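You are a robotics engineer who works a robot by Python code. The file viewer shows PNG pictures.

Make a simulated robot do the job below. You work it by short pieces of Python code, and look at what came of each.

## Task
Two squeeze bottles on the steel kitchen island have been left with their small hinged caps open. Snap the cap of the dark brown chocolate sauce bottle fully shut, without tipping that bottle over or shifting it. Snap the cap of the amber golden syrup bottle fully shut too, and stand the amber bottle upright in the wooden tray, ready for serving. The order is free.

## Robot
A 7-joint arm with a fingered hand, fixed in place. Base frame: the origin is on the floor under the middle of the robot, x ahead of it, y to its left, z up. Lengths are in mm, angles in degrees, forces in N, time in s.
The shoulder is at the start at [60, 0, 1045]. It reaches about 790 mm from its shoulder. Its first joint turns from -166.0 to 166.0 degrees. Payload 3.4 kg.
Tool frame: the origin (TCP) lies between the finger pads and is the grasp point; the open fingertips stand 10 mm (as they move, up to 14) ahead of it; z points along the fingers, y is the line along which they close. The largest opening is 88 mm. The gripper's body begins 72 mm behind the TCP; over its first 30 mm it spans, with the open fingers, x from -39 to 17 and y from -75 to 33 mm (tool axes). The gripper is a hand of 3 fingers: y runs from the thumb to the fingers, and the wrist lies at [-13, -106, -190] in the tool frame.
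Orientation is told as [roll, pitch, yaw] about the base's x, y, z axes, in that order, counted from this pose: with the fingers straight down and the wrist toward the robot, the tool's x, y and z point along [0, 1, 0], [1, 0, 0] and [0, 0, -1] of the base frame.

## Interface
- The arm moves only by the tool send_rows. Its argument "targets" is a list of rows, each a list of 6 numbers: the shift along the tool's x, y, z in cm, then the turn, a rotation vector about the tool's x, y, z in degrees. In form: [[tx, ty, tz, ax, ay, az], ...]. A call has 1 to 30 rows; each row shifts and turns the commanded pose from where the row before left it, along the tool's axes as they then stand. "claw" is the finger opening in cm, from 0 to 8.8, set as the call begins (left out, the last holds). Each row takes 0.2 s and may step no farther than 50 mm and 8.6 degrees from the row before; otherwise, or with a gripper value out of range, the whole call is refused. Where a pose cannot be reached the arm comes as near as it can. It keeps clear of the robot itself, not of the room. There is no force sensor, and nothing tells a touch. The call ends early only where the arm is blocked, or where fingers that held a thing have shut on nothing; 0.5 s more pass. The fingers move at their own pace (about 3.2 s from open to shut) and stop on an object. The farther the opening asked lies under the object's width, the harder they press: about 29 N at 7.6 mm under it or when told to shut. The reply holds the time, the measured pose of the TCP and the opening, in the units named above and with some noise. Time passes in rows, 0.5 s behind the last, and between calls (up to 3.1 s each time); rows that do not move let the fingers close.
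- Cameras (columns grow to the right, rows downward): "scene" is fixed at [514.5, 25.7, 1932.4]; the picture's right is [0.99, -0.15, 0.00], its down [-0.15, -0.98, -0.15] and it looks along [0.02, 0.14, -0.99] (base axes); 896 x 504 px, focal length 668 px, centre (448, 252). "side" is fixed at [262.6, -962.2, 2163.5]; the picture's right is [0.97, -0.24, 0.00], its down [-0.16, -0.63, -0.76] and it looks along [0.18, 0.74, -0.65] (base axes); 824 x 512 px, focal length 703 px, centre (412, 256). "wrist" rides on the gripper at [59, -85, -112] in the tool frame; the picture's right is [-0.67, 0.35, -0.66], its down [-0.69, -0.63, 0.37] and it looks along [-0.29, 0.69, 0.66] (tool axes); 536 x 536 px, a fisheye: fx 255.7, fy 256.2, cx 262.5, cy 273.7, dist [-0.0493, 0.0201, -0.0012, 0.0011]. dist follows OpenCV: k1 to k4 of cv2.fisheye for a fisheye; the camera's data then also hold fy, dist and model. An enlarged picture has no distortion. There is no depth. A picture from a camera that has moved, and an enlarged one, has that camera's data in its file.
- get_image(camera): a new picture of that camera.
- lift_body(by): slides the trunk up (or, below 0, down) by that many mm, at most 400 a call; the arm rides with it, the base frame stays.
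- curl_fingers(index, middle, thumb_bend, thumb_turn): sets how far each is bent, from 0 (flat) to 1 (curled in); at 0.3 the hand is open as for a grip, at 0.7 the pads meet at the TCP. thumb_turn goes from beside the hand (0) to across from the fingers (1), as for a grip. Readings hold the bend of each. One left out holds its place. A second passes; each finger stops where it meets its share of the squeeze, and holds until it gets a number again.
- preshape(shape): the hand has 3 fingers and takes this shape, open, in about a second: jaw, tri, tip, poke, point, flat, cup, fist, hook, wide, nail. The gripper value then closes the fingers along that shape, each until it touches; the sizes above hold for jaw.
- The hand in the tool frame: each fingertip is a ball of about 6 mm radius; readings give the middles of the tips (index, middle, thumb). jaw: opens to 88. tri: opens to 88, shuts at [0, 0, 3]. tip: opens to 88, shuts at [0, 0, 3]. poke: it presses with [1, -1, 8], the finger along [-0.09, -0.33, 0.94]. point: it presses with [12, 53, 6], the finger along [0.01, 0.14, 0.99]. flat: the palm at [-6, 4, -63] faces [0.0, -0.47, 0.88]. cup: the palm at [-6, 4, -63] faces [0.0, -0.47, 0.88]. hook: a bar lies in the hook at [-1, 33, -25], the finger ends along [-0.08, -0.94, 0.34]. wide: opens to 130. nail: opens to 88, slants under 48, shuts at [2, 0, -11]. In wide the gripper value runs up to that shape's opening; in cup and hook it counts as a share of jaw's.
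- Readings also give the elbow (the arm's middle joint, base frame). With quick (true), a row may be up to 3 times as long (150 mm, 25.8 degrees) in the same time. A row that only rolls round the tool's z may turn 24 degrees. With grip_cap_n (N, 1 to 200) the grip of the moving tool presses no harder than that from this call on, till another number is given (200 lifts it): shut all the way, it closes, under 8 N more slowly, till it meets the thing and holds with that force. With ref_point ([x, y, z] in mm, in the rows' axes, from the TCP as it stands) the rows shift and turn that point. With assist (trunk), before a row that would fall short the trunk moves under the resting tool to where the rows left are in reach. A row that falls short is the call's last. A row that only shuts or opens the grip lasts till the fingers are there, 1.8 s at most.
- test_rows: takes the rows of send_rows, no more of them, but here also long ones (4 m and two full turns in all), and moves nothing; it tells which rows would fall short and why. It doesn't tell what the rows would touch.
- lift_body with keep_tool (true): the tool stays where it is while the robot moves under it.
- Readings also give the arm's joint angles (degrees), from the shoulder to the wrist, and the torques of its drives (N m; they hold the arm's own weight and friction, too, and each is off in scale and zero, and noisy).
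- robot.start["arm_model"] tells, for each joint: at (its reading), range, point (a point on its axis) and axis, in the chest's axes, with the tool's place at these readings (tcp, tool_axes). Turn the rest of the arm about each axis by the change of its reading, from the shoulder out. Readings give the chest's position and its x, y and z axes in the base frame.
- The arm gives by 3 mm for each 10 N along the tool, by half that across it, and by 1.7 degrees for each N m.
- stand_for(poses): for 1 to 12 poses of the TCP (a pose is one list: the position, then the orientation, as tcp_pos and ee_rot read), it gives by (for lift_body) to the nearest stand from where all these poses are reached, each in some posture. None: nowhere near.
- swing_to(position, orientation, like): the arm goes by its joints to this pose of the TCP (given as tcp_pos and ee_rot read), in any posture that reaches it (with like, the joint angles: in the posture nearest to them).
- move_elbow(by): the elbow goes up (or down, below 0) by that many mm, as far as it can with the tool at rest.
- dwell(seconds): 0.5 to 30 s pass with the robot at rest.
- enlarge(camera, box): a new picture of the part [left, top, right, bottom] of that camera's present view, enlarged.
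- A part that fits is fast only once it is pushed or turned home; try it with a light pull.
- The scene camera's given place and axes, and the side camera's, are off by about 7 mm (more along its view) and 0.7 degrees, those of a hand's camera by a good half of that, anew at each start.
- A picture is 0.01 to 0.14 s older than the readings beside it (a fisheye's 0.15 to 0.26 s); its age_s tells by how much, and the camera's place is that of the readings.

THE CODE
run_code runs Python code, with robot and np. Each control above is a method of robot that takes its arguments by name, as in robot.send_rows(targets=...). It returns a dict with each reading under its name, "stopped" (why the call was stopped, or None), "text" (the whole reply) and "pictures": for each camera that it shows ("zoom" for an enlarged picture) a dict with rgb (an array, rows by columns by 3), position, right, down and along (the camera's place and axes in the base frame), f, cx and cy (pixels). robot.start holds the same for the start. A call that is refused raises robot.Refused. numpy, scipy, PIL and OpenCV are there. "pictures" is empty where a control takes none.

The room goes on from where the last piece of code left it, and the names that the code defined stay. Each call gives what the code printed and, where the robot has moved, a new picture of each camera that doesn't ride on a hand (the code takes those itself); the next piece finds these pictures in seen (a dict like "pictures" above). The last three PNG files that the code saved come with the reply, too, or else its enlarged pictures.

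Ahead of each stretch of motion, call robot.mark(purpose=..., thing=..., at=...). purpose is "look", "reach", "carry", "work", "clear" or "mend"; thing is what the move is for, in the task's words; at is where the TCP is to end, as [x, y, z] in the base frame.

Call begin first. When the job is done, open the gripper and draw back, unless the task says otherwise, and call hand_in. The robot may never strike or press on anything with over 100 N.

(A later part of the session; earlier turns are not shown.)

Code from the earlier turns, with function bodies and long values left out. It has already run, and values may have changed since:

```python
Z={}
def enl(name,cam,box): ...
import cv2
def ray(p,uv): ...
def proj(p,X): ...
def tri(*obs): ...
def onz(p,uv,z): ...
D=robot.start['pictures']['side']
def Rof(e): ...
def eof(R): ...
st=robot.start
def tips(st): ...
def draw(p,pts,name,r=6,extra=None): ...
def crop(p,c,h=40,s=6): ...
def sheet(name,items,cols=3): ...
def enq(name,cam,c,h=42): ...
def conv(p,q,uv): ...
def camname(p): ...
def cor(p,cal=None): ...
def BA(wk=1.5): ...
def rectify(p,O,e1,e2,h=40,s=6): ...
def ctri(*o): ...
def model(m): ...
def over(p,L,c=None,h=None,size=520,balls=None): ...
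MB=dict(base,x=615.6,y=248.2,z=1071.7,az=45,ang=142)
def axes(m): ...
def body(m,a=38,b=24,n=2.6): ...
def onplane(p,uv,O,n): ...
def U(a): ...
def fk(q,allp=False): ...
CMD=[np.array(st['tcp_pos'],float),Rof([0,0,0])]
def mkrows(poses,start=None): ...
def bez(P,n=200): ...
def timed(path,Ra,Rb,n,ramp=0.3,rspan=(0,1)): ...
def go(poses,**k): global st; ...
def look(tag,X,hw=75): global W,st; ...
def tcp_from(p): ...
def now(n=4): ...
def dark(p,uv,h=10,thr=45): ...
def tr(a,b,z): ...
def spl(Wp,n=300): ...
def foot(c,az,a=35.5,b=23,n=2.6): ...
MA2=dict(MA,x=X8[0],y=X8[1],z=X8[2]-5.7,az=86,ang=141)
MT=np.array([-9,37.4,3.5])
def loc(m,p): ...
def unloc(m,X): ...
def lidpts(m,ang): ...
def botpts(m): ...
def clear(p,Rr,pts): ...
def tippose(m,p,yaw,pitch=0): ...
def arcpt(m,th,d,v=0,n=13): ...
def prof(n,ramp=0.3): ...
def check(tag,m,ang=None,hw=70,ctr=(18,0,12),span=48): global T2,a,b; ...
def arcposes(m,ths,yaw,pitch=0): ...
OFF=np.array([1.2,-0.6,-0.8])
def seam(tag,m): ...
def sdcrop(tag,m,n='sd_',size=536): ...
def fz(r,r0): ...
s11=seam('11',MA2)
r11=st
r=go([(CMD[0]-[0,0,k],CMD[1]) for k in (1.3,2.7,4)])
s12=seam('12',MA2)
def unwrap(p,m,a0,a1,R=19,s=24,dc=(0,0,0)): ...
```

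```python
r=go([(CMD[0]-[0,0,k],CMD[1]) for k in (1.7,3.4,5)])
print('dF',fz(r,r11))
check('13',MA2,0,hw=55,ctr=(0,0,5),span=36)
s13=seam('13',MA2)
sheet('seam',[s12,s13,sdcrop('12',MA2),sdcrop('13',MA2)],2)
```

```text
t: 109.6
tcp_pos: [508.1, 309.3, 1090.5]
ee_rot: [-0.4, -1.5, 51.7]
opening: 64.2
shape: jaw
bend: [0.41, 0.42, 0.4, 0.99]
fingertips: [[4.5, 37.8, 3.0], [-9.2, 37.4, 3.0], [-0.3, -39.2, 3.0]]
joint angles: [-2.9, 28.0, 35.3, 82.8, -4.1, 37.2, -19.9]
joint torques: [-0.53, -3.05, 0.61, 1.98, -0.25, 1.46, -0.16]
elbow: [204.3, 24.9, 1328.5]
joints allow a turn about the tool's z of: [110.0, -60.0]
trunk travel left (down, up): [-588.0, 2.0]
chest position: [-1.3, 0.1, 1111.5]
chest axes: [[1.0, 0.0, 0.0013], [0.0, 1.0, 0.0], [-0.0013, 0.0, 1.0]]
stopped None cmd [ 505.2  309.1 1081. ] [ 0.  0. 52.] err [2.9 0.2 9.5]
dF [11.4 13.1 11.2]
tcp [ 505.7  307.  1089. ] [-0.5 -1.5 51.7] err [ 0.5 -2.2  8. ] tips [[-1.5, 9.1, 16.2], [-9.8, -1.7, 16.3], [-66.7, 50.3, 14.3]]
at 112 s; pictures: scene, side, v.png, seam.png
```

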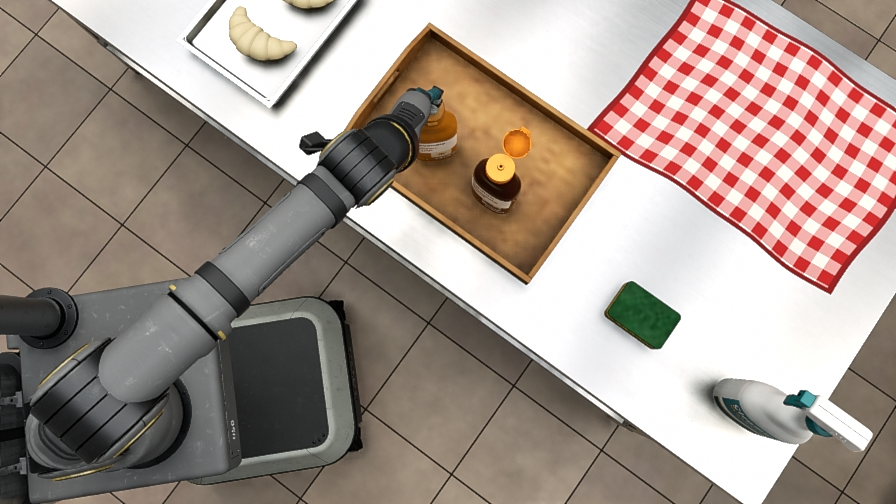

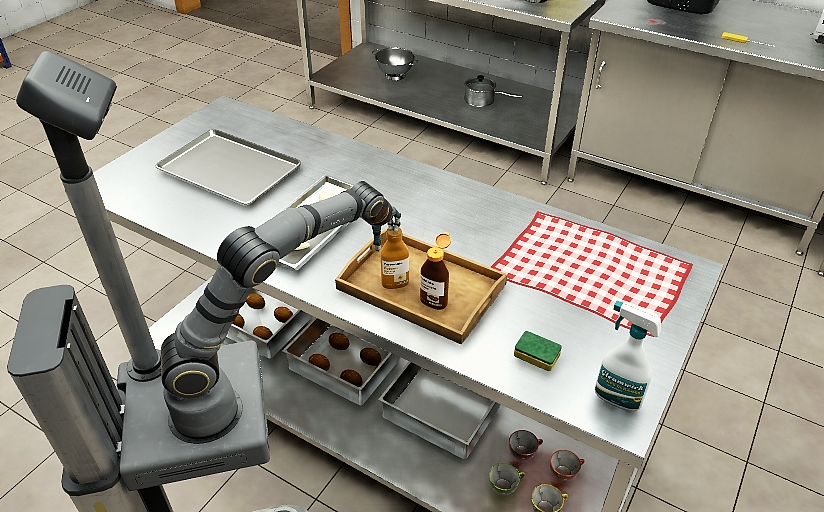

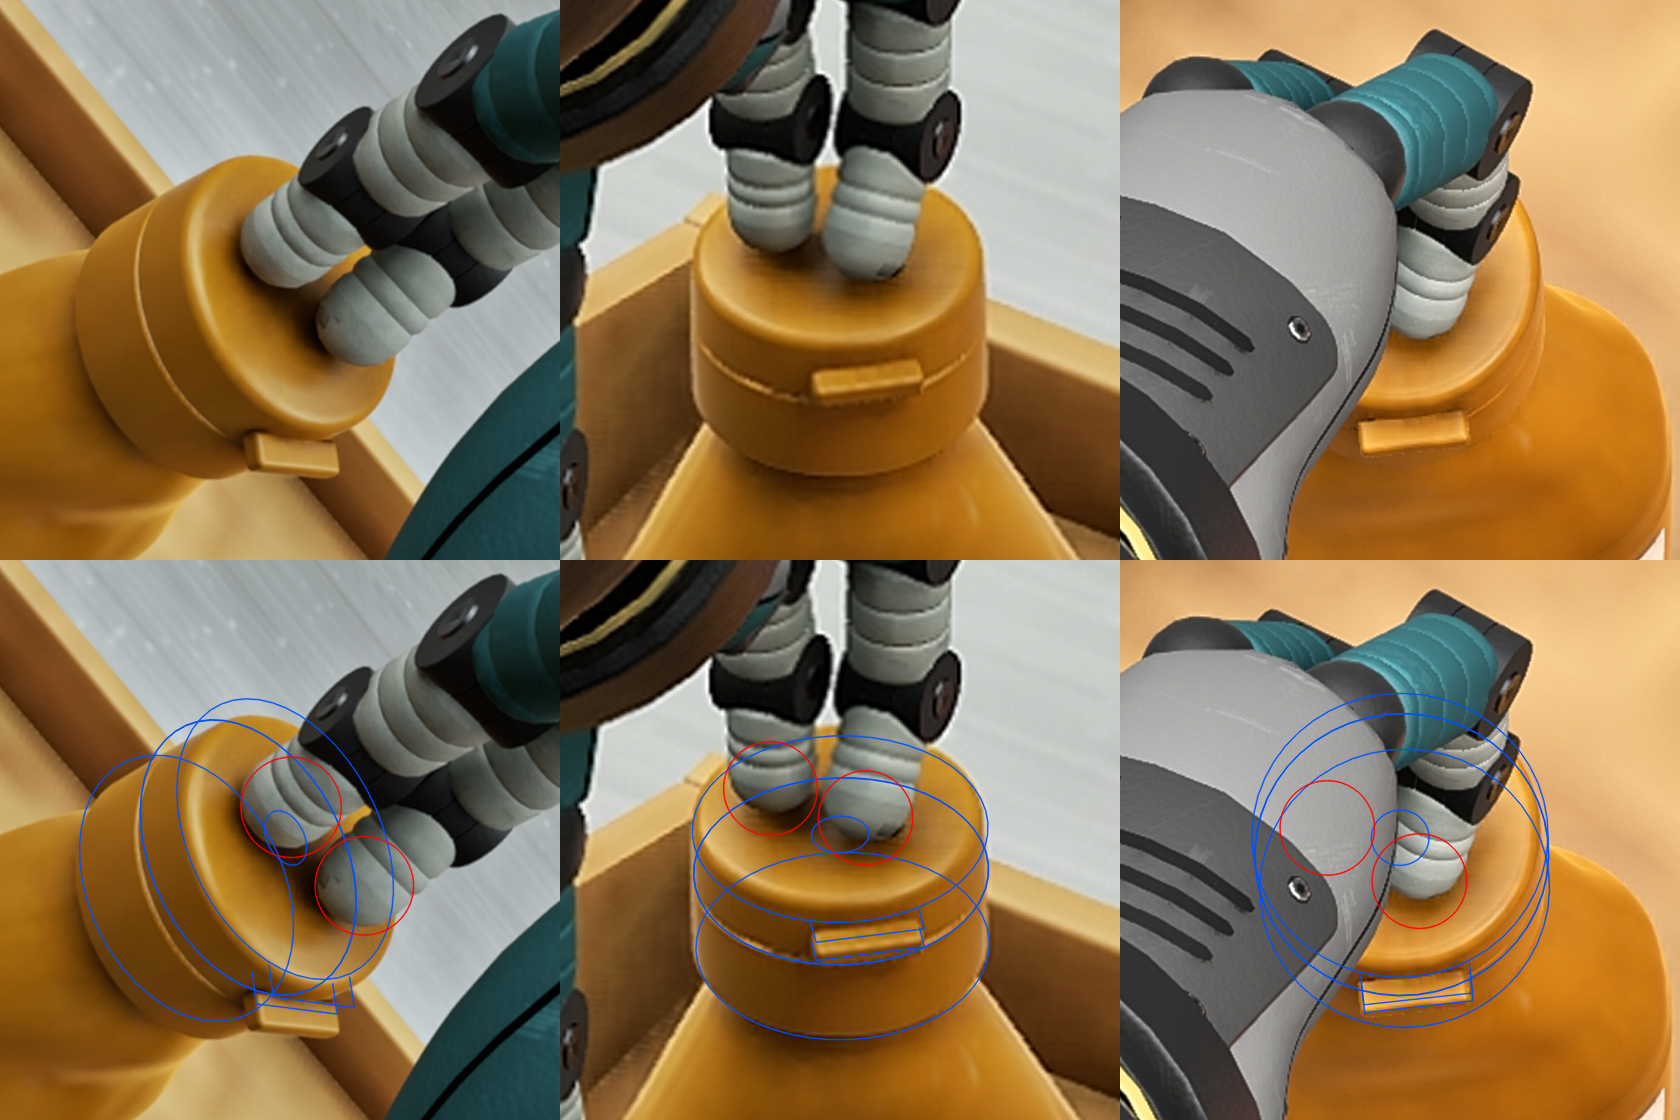

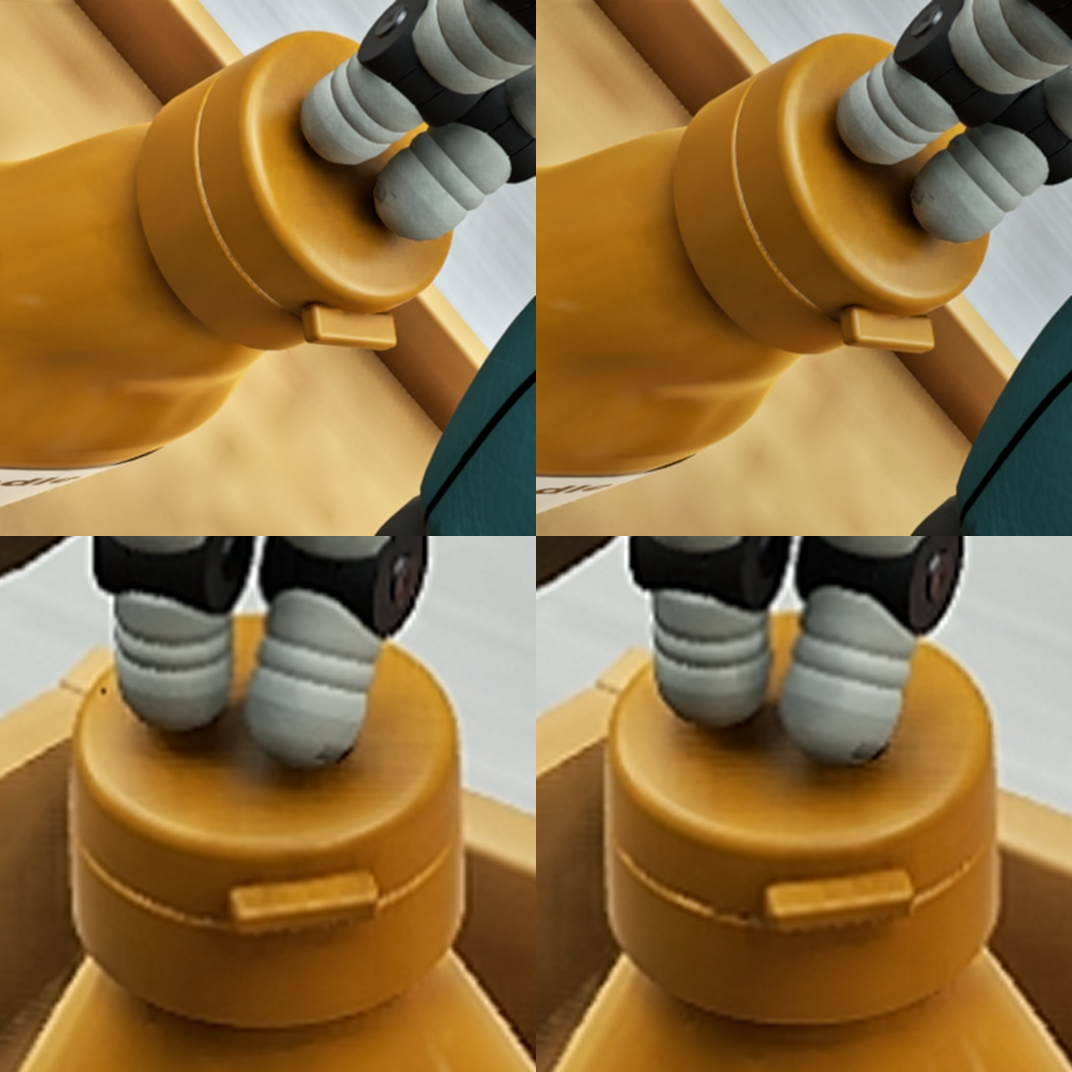

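```python
up=CMD[0]+[0,0,22]
robot.mark(purpose='clear',thing='cap of the amber golden syrup bottle',at=[float(x) for x in up])
r=go(timed(bez([CMD[0],up]),CMD[1],CMD[1],5))
r14=r
check('14',MA2,0,hw=55,ctr=(0,0,5),span=36)
s14=seam('14',MA2)
sheet('seam',[s13,s14,sdcrop('13',MA2),sdcrop('14',MA2)],2)
import os;os.remove('v.png')
def lidpts(m,ang):
    t=np.linspace(0,2*np.pi,90,endpoint=False);L=[]
    for r_,n_ in [(19,0),(19,4),(19,8),(18,9.5)]+[(k,10.5) for k in np.arange(1,17,1.5)]:
        L.append(np.c_[m['hu']+r_*np.cos(t),r_*np.sin(t),0*t+n_])
    L.append(np.array([[d,v,n] for d in (39,40,42) for v in np.linspace(-7,7,15) for n in (3.5,6)]))
    L=np.vstack(L);a_=np.radians(ang)
    Q=np.c_[m['hu']-L[:,0]*np.cos(a_)+L[:,2]*np.sin(a_),L[:,1],L[:,0]*np.sin(a_)+L[:,2]*np.cos(a_)]
    c,u,v,w=axes(m);return c+Q@np.array([u,v,w])
t0=unloc(MB,CMD[0]+OFF+CMD[1]@MT);print(t0)
sp=spl(np.array([list(t0)+[52],[30,80,29,38],[56,40,15,22],[63,15,6,13],[61,-2,4,10]]),1001)
PS=[tippose(MB,sp[int(round(f*1000))][:3],sp[int(round(f*1000))][3]) for f in prof(12)]
for p,Rr in PS: print(unloc(MB,p+Rr@MT).round(),eof(Rr)[2].round(),clear(p,Rr,np.vstack([lidpts(MA2,0),botpts(MA2)])),clear(p,Rr,np.vstack([lidpts(MB,142),botpts(MB)])),np.linalg.norm(p+Rr@[-13,-106,-190]-[60,0,1112]).round())
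print(robot.test_rows(targets=mkrows(PS))['text'])
```

```text
t: 113.4
tcp_pos: [506.8, 308.2, 1103.7]
ee_rot: [0.0, -0.1, 51.9]
opening: 65.3
shape: jaw
bend: [0.41, 0.4, 0.4, 0.99]
fingertips: [[4.5, 37.8, 3.0], [-9.1, 38.6, 3.6], [-0.3, -39.2, 3.0]]
joint angles: [-3.5, 27.9, 35.0, 79.7, -4.2, 41.7, -19.3]
joint torques: [0.14, -11.36, 2.06, -5.03, 0.18, -0.47, -0.11]
elbow: [204.8, 26.8, 1328.4]
joints allow a turn about the tool's z of: [110.0, -60.0]
trunk travel left (down, up): [-588.0, 2.0]
chest position: [-0.1, 0.8, 1112.4]
chest axes: [[1.0, 0.0, 0.0002], [0.0, 1.0, -0.0009], [-0.0002, 0.0009, 1.0]]
stopped None cmd [ 505.2  309.1 1103. ] [ 0.  0. 52.] err [ 1.6 -0.9  0.7]
tcp [ 506.   306.5 1101.8] [-0.   0.2 51.9] err [ 0.8 -2.6 -1.2] tips [[-1.8, 9.1, 27.9], [-9.1, -2.5, 27.3], [-67.3, 49.9, 28.1]]
[  4.811 114.196  27.521]
[  6. 112.  28.] 51.0 {'m': 11.7, 'i': 12.2, 't': 56.4} {'m': 91.6, 'i': 106.1, 't': 111.3} 483.0
[ 10. 107.  28.] 49.0 {'m': 12.4, 'i': 12.9, 't': 52.8} {'m': 86.6, 'i': 101.2, 't': 107.4} 487.0
[17. 98. 29.] 45.0 {'m': 15.0, 'i': 13.7, 't': 47.0} {'m': 76.7, 'i': 91.2, 't': 100.8} 492.0
[26. 85. 30.] 40.0 {'m': 23.6, 'i': 17.1, 't': 39.1} {'m': 63.1, 'i': 77.5, 't': 91.4} 501.0
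[36. 72. 28.] 35.0 {'m': 35.3, 'i': 26.8, 't': 31.5} {'m': 49.5, 'i': 63.9, 't': 81.1} 510.0
[44. 60. 23.] 30.0 {'m': 48.1, 'i': 39.3, 't': 25.6} {'m': 36.7, 'i': 51.4, 't': 70.6} 519.0
[52. 47. 18.] 25.0 {'m': 61.8, 'i': 53.7, 't': 20.1} {'m': 25.1, 'i': 39.7, 't': 60.3} 528.0
[59. 33. 12.] 19.0 {'m': 76.4, 'i': 69.1, 't': 20.7} {'m': 14.5, 'i': 29.4, 't': 50.5} 537.0
[63. 18.  7.] 14.0 {'m': 90.7, 'i': 84.0, 't': 28.8} {'m': 8.7, 'i': 21.9, 't': 40.7} 545.0
[62.  7.  5.] 11.0 {'m': 100.4, 'i': 93.8, 't': 37.5} {'m': 6.4, 'i': 15.2, 't': 32.1} 548.0
[61.  0.  4.] 10.0 {'m': 105.8, 'i': 99.3, 't': 43.3} {'m': 5.4, 'i': 11.2, 't': 26.1} 550.0
[61. -2.  4.] 10.0 {'m': 107.6, 'i': 100.9, 't': 45.2} {'m': 5.3, 'i': 10.4, 't': 24.2} 550.0
every row is in reach
fingertips at the last pose, as now bent (base frame): [[659.0, 303.0, 1076.0], [662.0, 289.0, 1075.0], [584.0, 285.0, 1076.0]]
at 117 s; pictures: scene, side, seam.png
```

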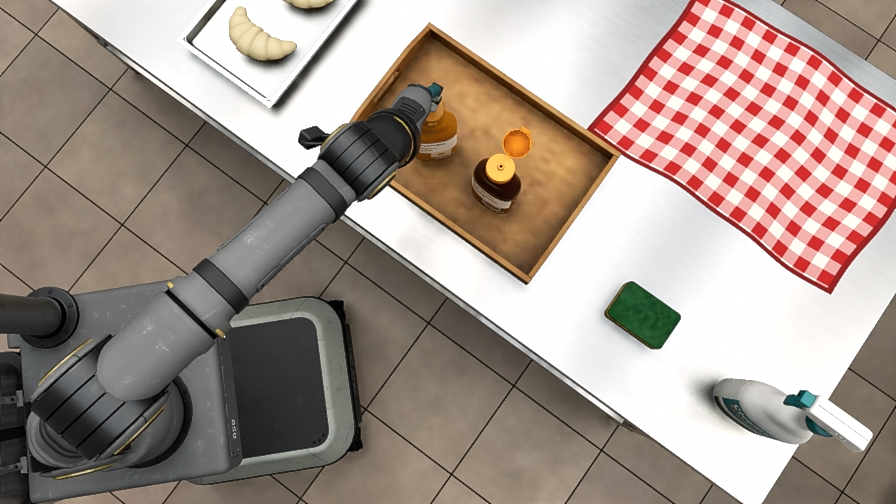

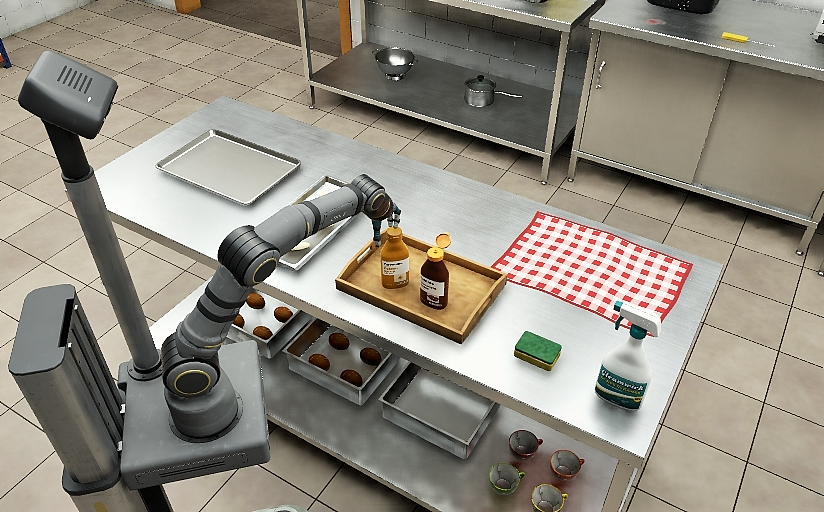

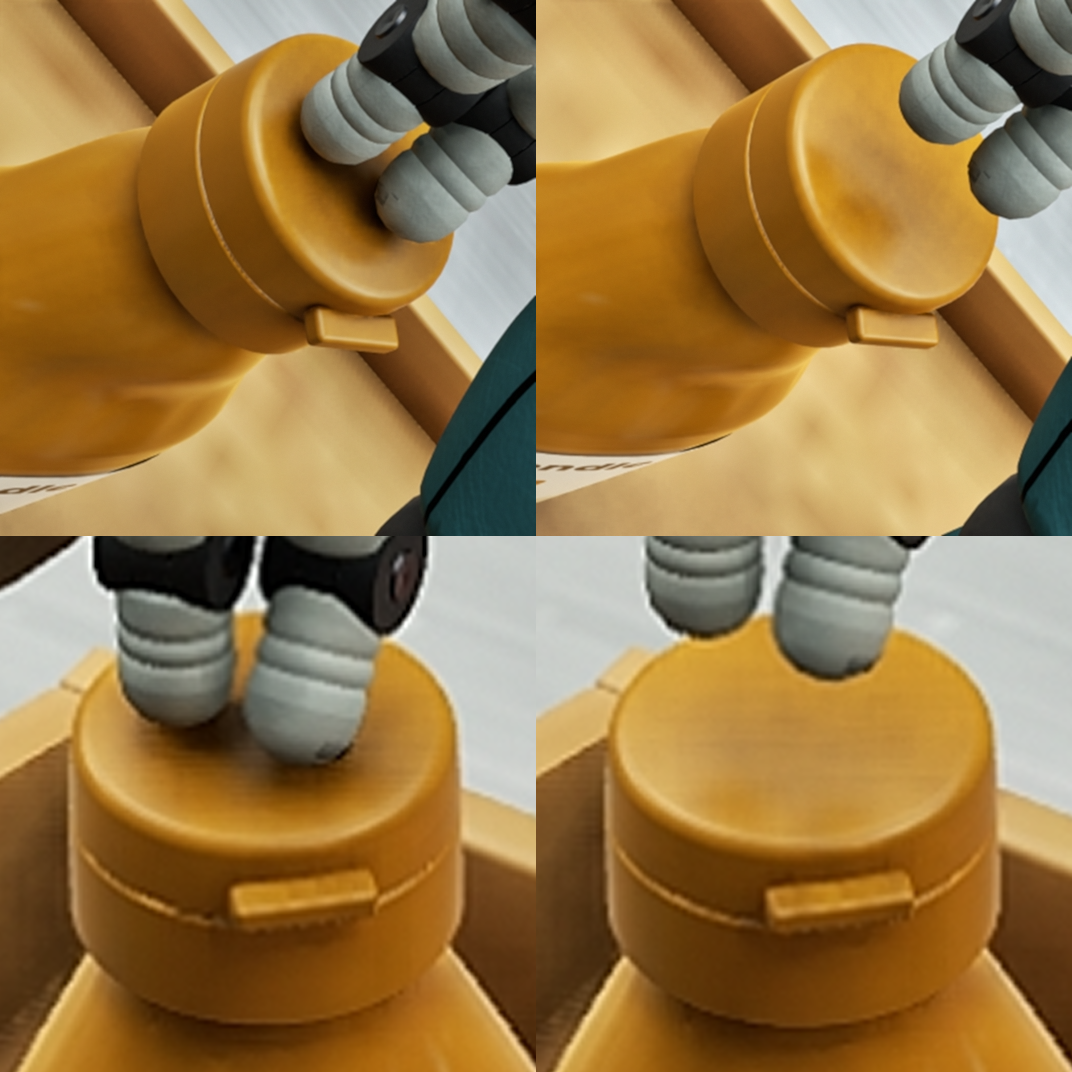

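```python
OFF=np.array([0.8,-0.5,-0.8])
robot.mark(purpose='reach',thing='cap of the dark brown chocolate sauce bottle',at=[float(x) for x in PS[-1][0]])
r=go([(p-OFF,Rr) for p,Rr in PS])
check('15',MB)
```

```text
t: 119.6
tcp_pos: [620.7, 293.8, 1080.1]
ee_rot: [-0.2, -0.1, 10.2]
opening: 65.3
shape: jaw
bend: [0.41, 0.4, 0.4, 0.99]
fingertips: [[4.5, 37.8, 3.0], [-9.1, 38.6, 3.6], [-0.3, -39.2, 3.0]]
joint angles: [-26.0, 47.9, 8.1, 47.2, -22.8, 51.3, 28.2]
joint torques: [0.13, -14.73, 0.85, -5.71, -0.1, -0.47, -0.14]
elbow: [253.6, 97.9, 1261.5]
joints allow a turn about the tool's z of: [20.0, -40.0]
trunk travel left (down, up): [-588.0, 2.0]
chest position: [0.1, 0.9, 1112.5]
chest axes: [[1.0, 0.0, 0.0], [0.0, 1.0, -0.001], [0.0, 0.001, 1.0]]
stopped None cmd [ 619.3  292.9 1079.5] [ 0.  0. 10.] err [1.4 0.9 0.6]
tcp [ 620.3  292.7 1078.8] [-0.2 -0.1 10.2] err [ 1.  -0.2 -0.7] tips [[69.5, 9.0, 4.6], [62.4, -2.6, 4.1], [3.6, 49.0, 4.5]]
at 121 s; pictures: scene, side, v.png
```

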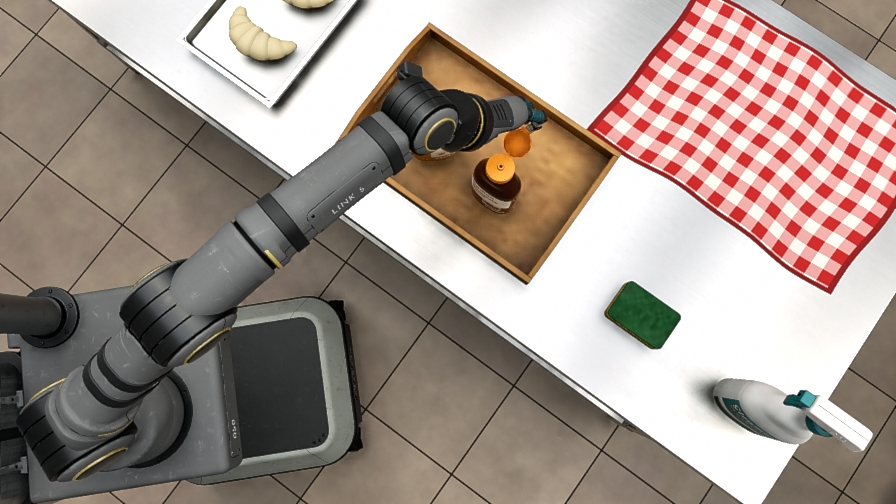

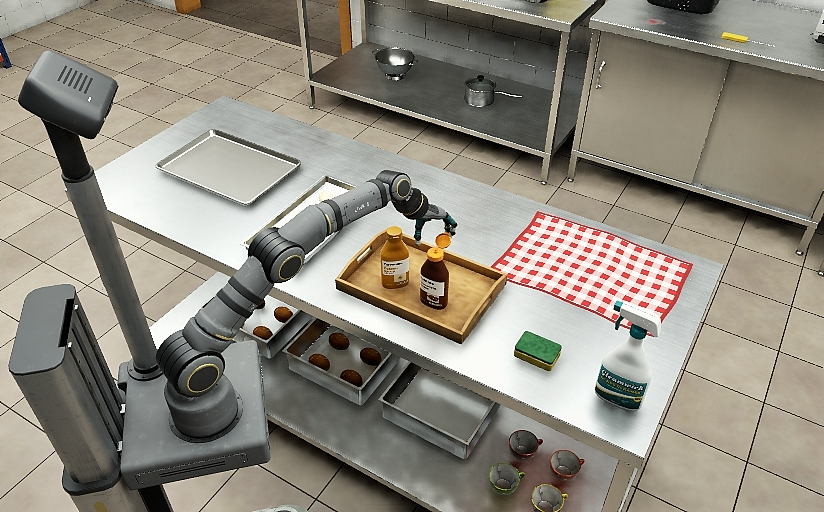

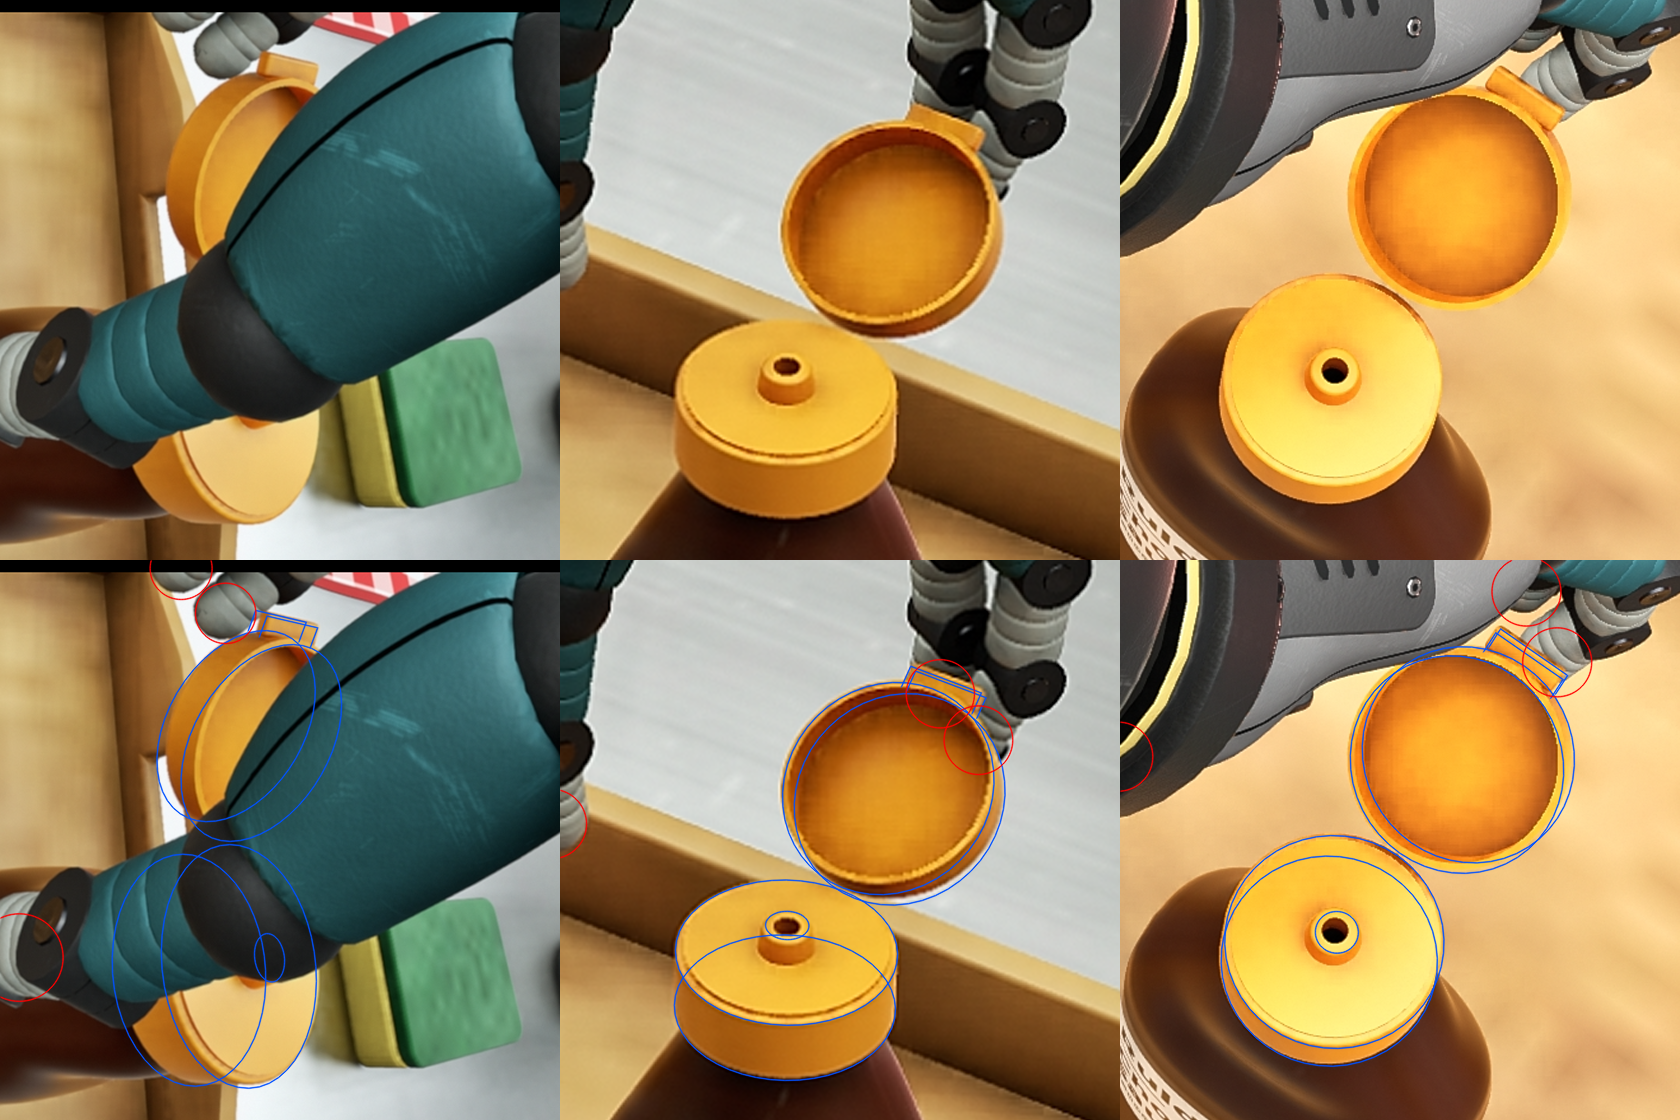

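```python
OFF=np.array([1.2,0.0,-0.7])
robot.mark(purpose='work',thing='cap of the dark brown chocolate sauce bottle',at=[float(x) for x in arcposes(MB,[0],10)[0][0]])
r=go([(p-OFF,Rr) for p,Rr in [tippose(MB,(58,-2,6),10)]+arcposes(MB,[143,135,126,117,108,100,95],10)])
r16=r
check('16',MB,95)
```

```text
t: 123.1
tcp_pos: [603.5, 274.6, 1108.9]
ee_rot: [-0.2, -0.1, 10.3]
opening: 65.3
shape: jaw
bend: [0.41, 0.4, 0.4, 0.99]
fingertips: [[4.5, 37.8, 3.0], [-9.1, 38.6, 3.6], [-0.3, -39.2, 3.0]]
joint angles: [-24.0, 39.1, 8.6, 56.5, -21.8, 50.6, 27.4]
joint torques: [0.09, -14.0, 0.72, -5.41, -0.12, -0.4, -0.12]
elbow: [231.5, 82.8, 1293.9]
joints allow a turn about the tool's z of: [40.0, -60.0]
trunk travel left (down, up): [-588.0, 2.0]
chest position: [0.1, 0.9, 1112.5]
chest axes: [[1.0, 0.0, 0.0], [0.0, 1.0, -0.001], [0.0, 0.001, 1.0]]
stopped None cmd [ 600.6  274.1 1107.7] [ 0.  0. 10.] err [2.9 0.5 1.2]
tcp [ 601.7  274.6 1106.7] [-0.2  0.  10.2] err [ 1.1  0.5 -1. ] tips [[43.6, 9.4, 32.4], [36.5, -2.3, 31.9], [-22.4, 49.3, 32.4]]
at 124 s; pictures: scene, side, v.png
```

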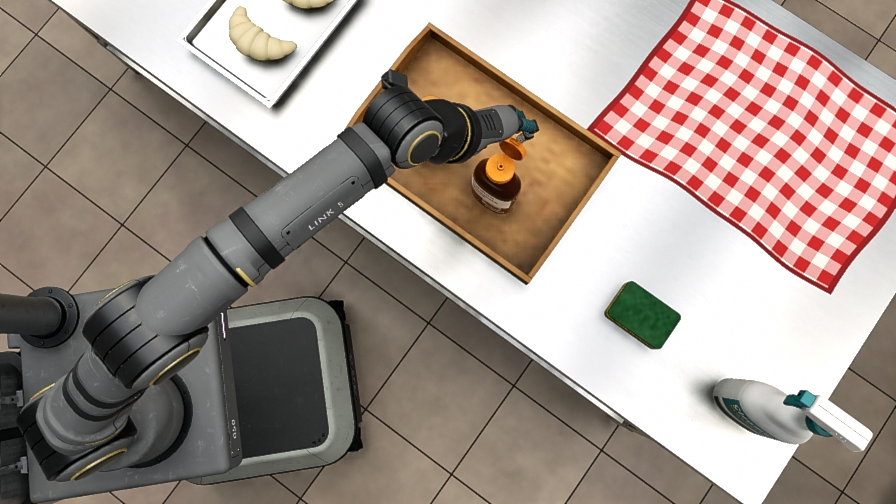

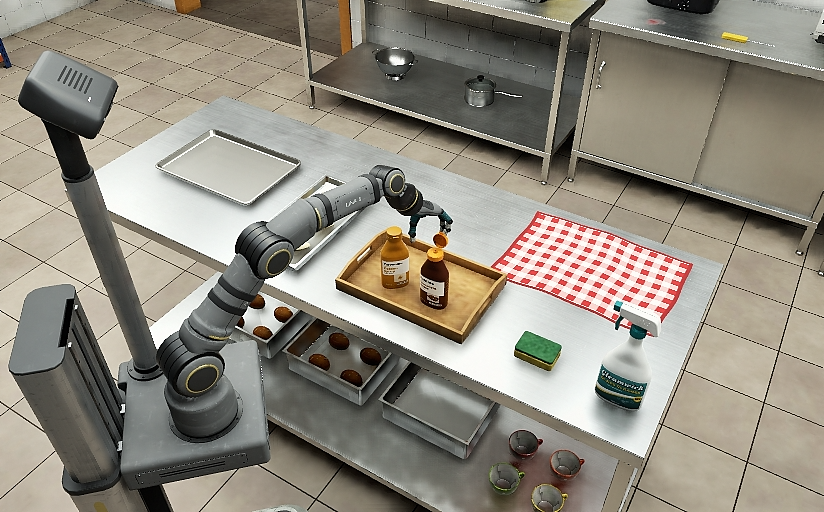

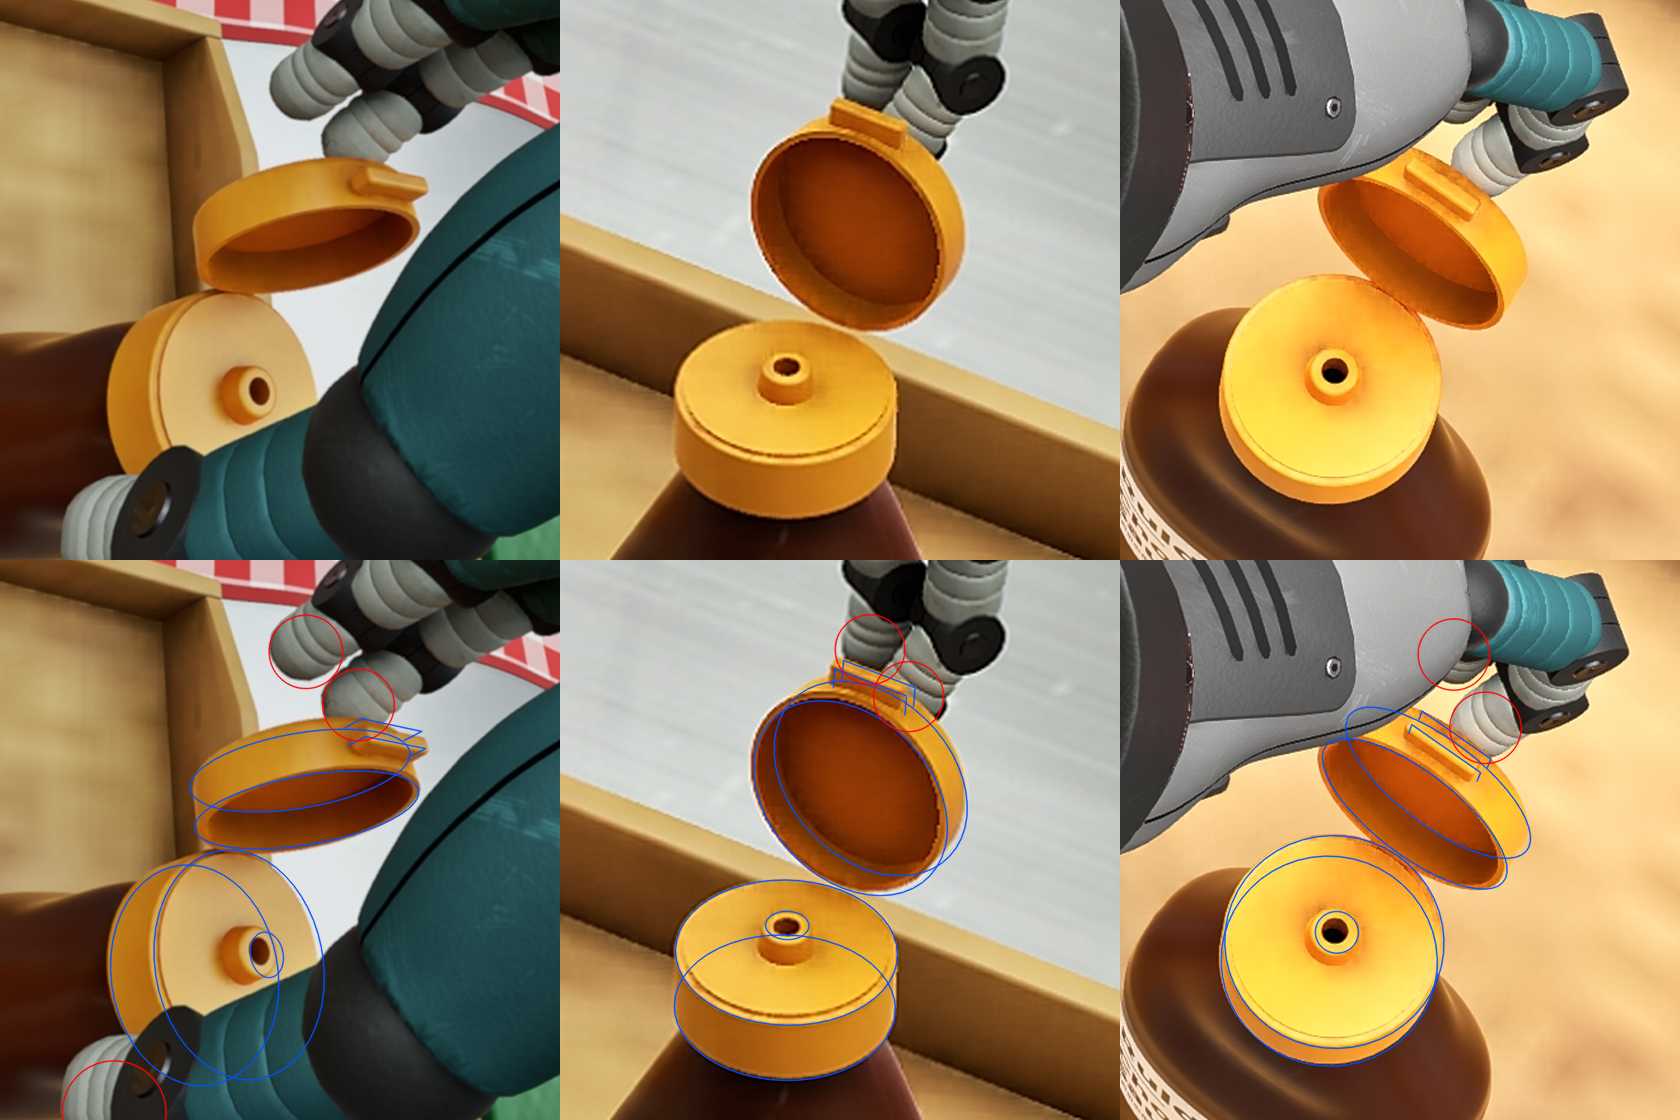

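```python
PS=[(p-OFF,Rr) for p,Rr in arcposes(MB,[89,79,68,57,46,35,25,16,9,4],10)]
PS+=[(PS[-1][0]-[0,0,k],PS[-1][1]) for k in (2,3.5)]
r=go(PS)
print('dF',fz(r,r16))
check('17',MB,0,hw=55,ctr=(0,0,5),span=36)
s17=seam('17',MB)
sheet('seam',[s17,sdcrop('17',MB)],2)
```

```text
t: 130.4
tcp_pos: [571.8, 242.2, 1090.7]
ee_rot: [-0.2, -0.9, 10.3]
opening: 64.7
shape: jaw
bend: [0.41, 0.41, 0.4, 0.99]
fingertips: [[4.5, 37.8, 3.0], [-9.0, 37.5, 3.3], [-0.3, -39.2, 3.0]]
joint angles: [-21.7, 27.9, 7.7, 77.4, -21.9, 40.3, 29.4]
joint torques: [-0.55, -8.14, 0.22, -2.22, 0.02, 0.41, -0.1]
elbow: [197.7, 59.9, 1326.5]
joints allow a turn about the tool's z of: [60.0, -80.0]
trunk travel left (down, up): [-588.0, 2.0]
chest position: [-0.6, 0.7, 1112.6]
chest axes: [[1.0, 0.0, 0.0007], [0.0, 1.0, -0.0008], [-0.0007, 0.0008, 1.0]]
stopped None cmd [ 570.1  243.6 1086.9] [ 0.  0. 10.] err [ 1.7 -1.4  3.8]
dF [9.7 7.1 6.3]
tcp [ 570.9  242.4 1088.9] [-0.1 -0.7 10.3] err [ 0.8 -1.2  2. ] tips [[-0.9, 8.4, 15.1], [-8.8, -2.5, 14.8], [-66.9, 48.3, 14.2]]
at 133 s; pictures: scene, side, v.png, seam.png
```

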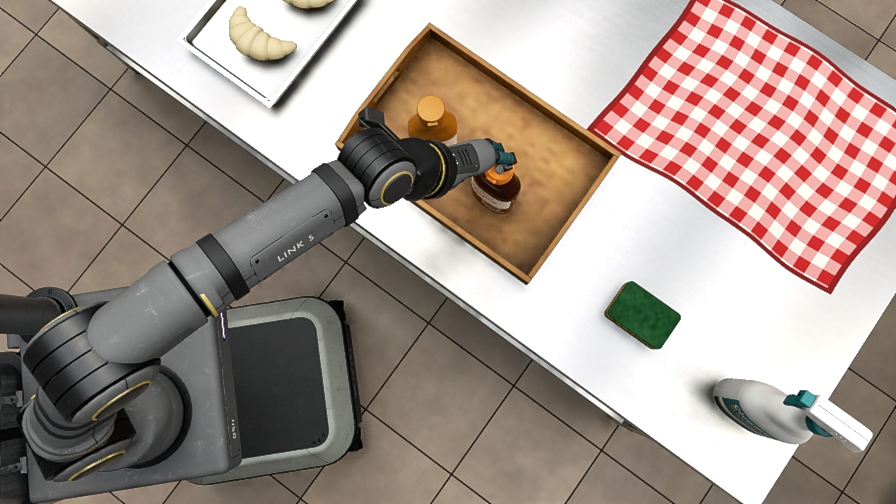

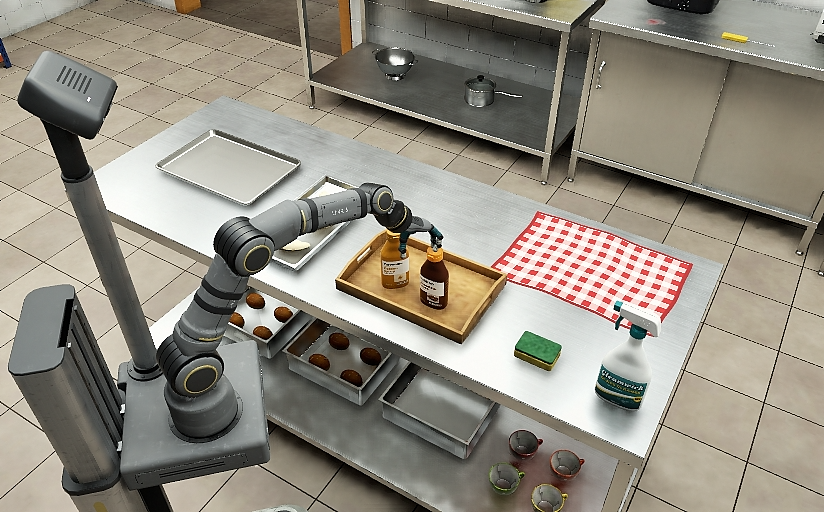

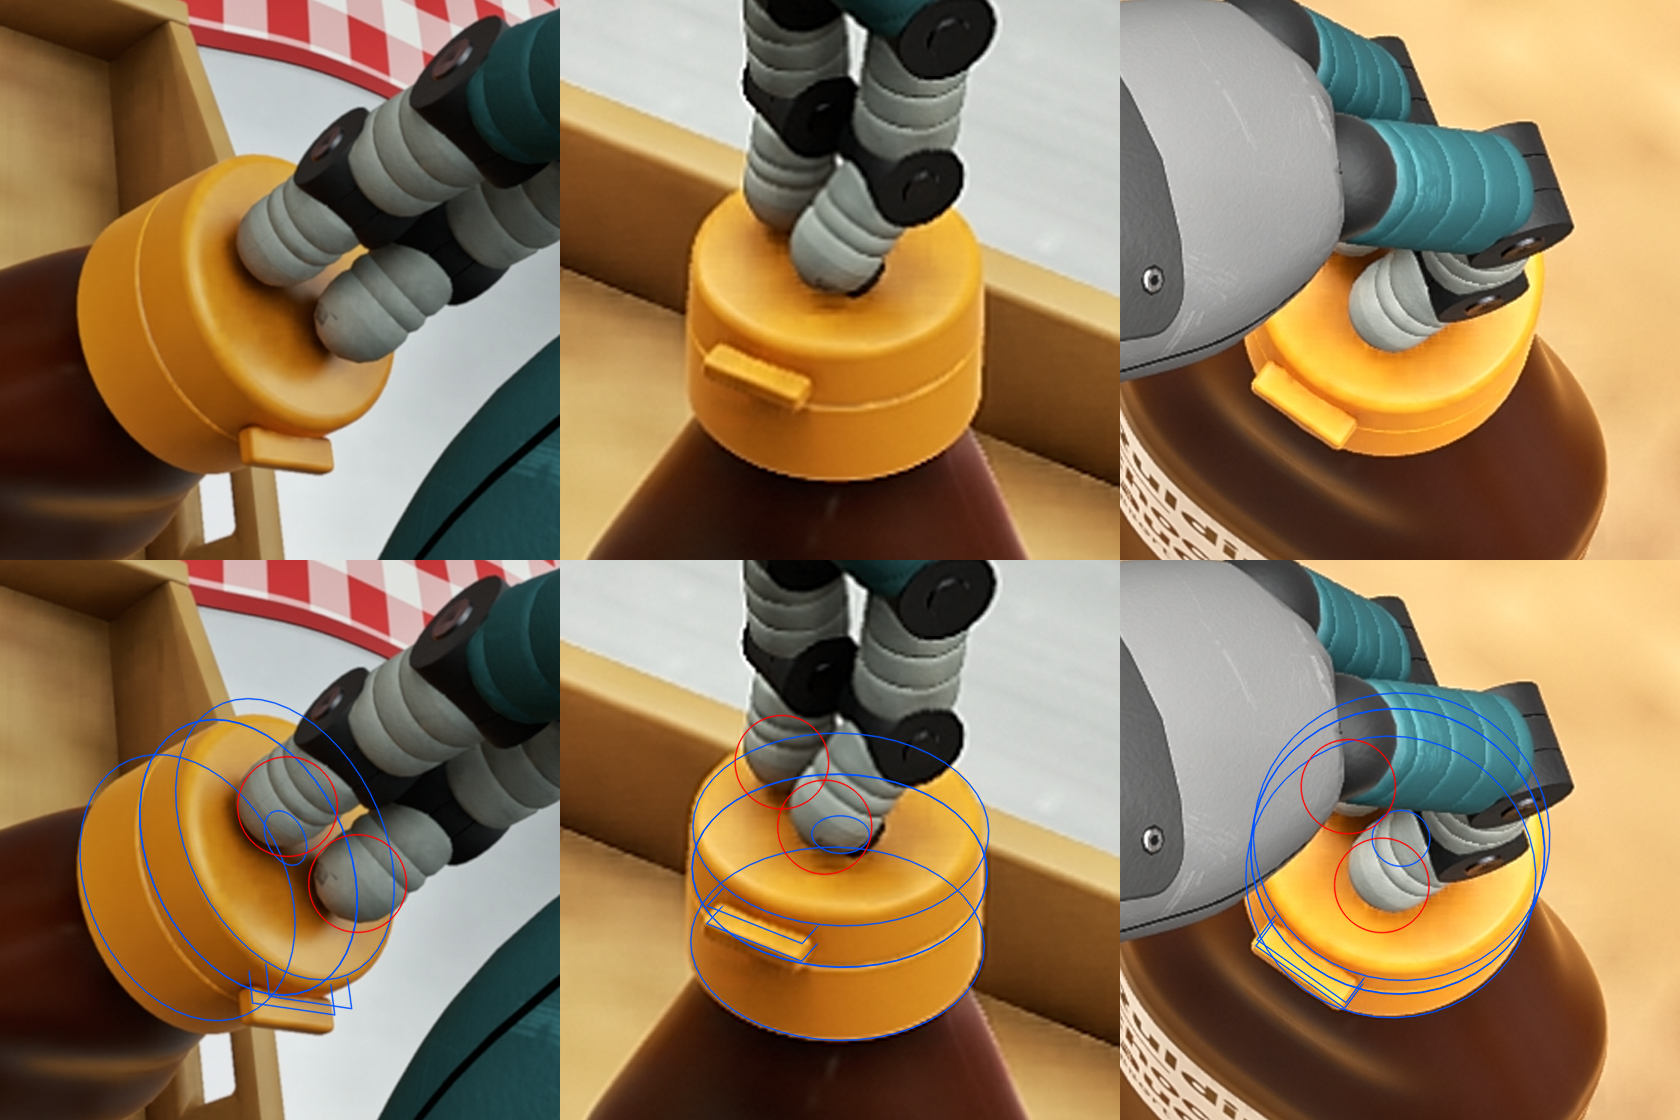

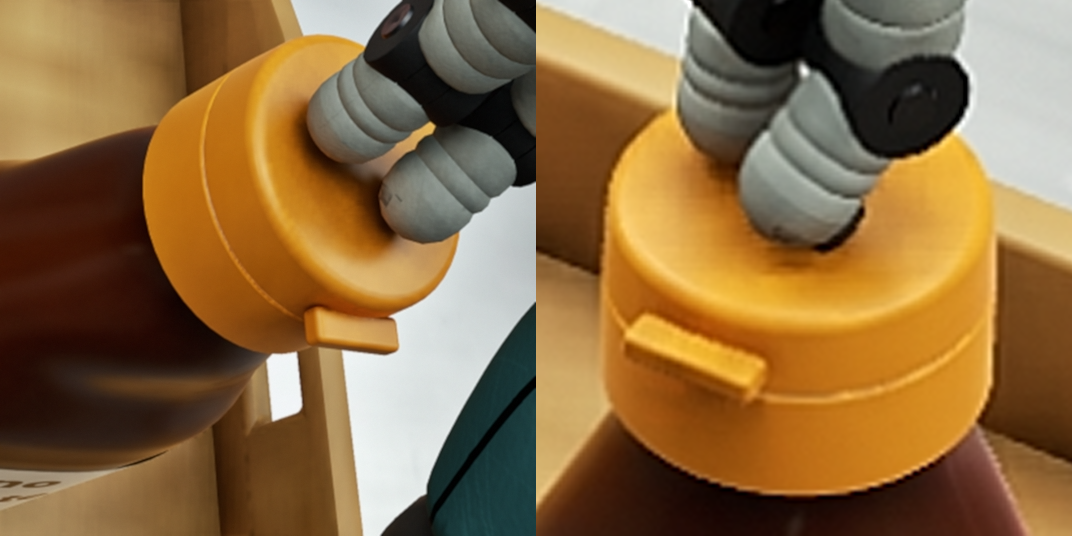

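```python
r=go([(CMD[0]-[0,0,k],CMD[1]) for k in (2,4,5.5)])
print('dF',fz(r,r16))
s18=seam('18',MB);enq('sd_18','side',proj(cor(D),loc(MB,(0,0,5)))[0])
up=CMD[0]+[0,0,22]
robot.mark(purpose='clear',thing='cap of the dark brown chocolate sauce bottle',at=[float(x) for x in up])
r=go(timed(bez([CMD[0],up]),CMD[1],CMD[1],5))
check('19',MB,0,hw=55,ctr=(0,0,5),span=36);os.remove('v.png')
s19=seam('19',MB)
sheet('seam',[s17,s18,s19,sdcrop('17',MB),sdcrop('18',MB),sdcrop('19',MB)],3)
```

```text
t: 136.9
tcp_pos: [574.1, 243.8, 1090.0]
ee_rot: [0.0, -1.6, 10.3]
opening: 64.5
shape: jaw
bend: [0.41, 0.41, 0.4, 0.99]
fingertips: [[4.5, 37.8, 3.0], [-9.0, 37.5, 3.3], [-0.3, -39.2, 3.0]]
joint angles: [-22.1, 27.9, 7.3, 77.8, -22.5, 39.1, 30.1]
joint torques: [-0.53, -2.92, 0.5, 1.76, 0.51, 1.38, -0.13]
elbow: [198.9, 61.4, 1328.6]
joints allow a turn about the tool's z of: [60.0, -80.0]
trunk travel left (down, up): [-588.0, 2.0]
chest position: [-2.1, 0.6, 1112.3]
chest axes: [[1.0, 0.0, 0.0014], [0.0, 1.0, -0.0004], [-0.0014, 0.0004, 1.0]]
stopped None cmd [ 570.1  243.6 1081.4] [ 0.  0. 10.] err [4.  0.2 8.6]
dF [18.3 15.9 13.7]
t: 138.8
tcp_pos: [573.2, 243.0, 1103.8]
ee_rot: [-0.2, -0.2, 10.3]
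opening: 64.8
shape: jaw
bend: [0.41, 0.41, 0.4, 0.99]
fingertips: [[4.5, 37.8, 3.0], [-8.6, 37.1, 4.0], [-0.3, -39.2, 3.0]]
joint angles: [-21.4, 27.9, 8.2, 74.9, -21.0, 43.2, 28.1]
joint torques: [0.02, -12.17, 0.89, -5.71, -0.14, -0.41, -0.14]
elbow: [198.0, 62.1, 1329.4]
joints allow a turn about the tool's z of: [60.0, -80.0]
trunk travel left (down, up): [-588.0, 2.0]
chest position: [0.5, 0.9, 1111.7]
chest axes: [[1.0, 0.0, 0.0001], [0.0, 1.0, -0.0009], [-0.0001, 0.0009, 1.0]]
stopped None cmd [ 570.1  243.6 1103.4] [ 0.  0. 10.] err [ 3.1 -0.6  0.4]
tcp [ 571.4  242.6 1102.3] [-0.3  0.1 10.2] err [ 1.3 -1.  -1. ] tips [[-0.5, 8.2, 28.1], [-8.6, -2.2, 27.1], [-66.5, 48.2, 28.2]]
at 141 s; pictures: scene, side, seam.png
```

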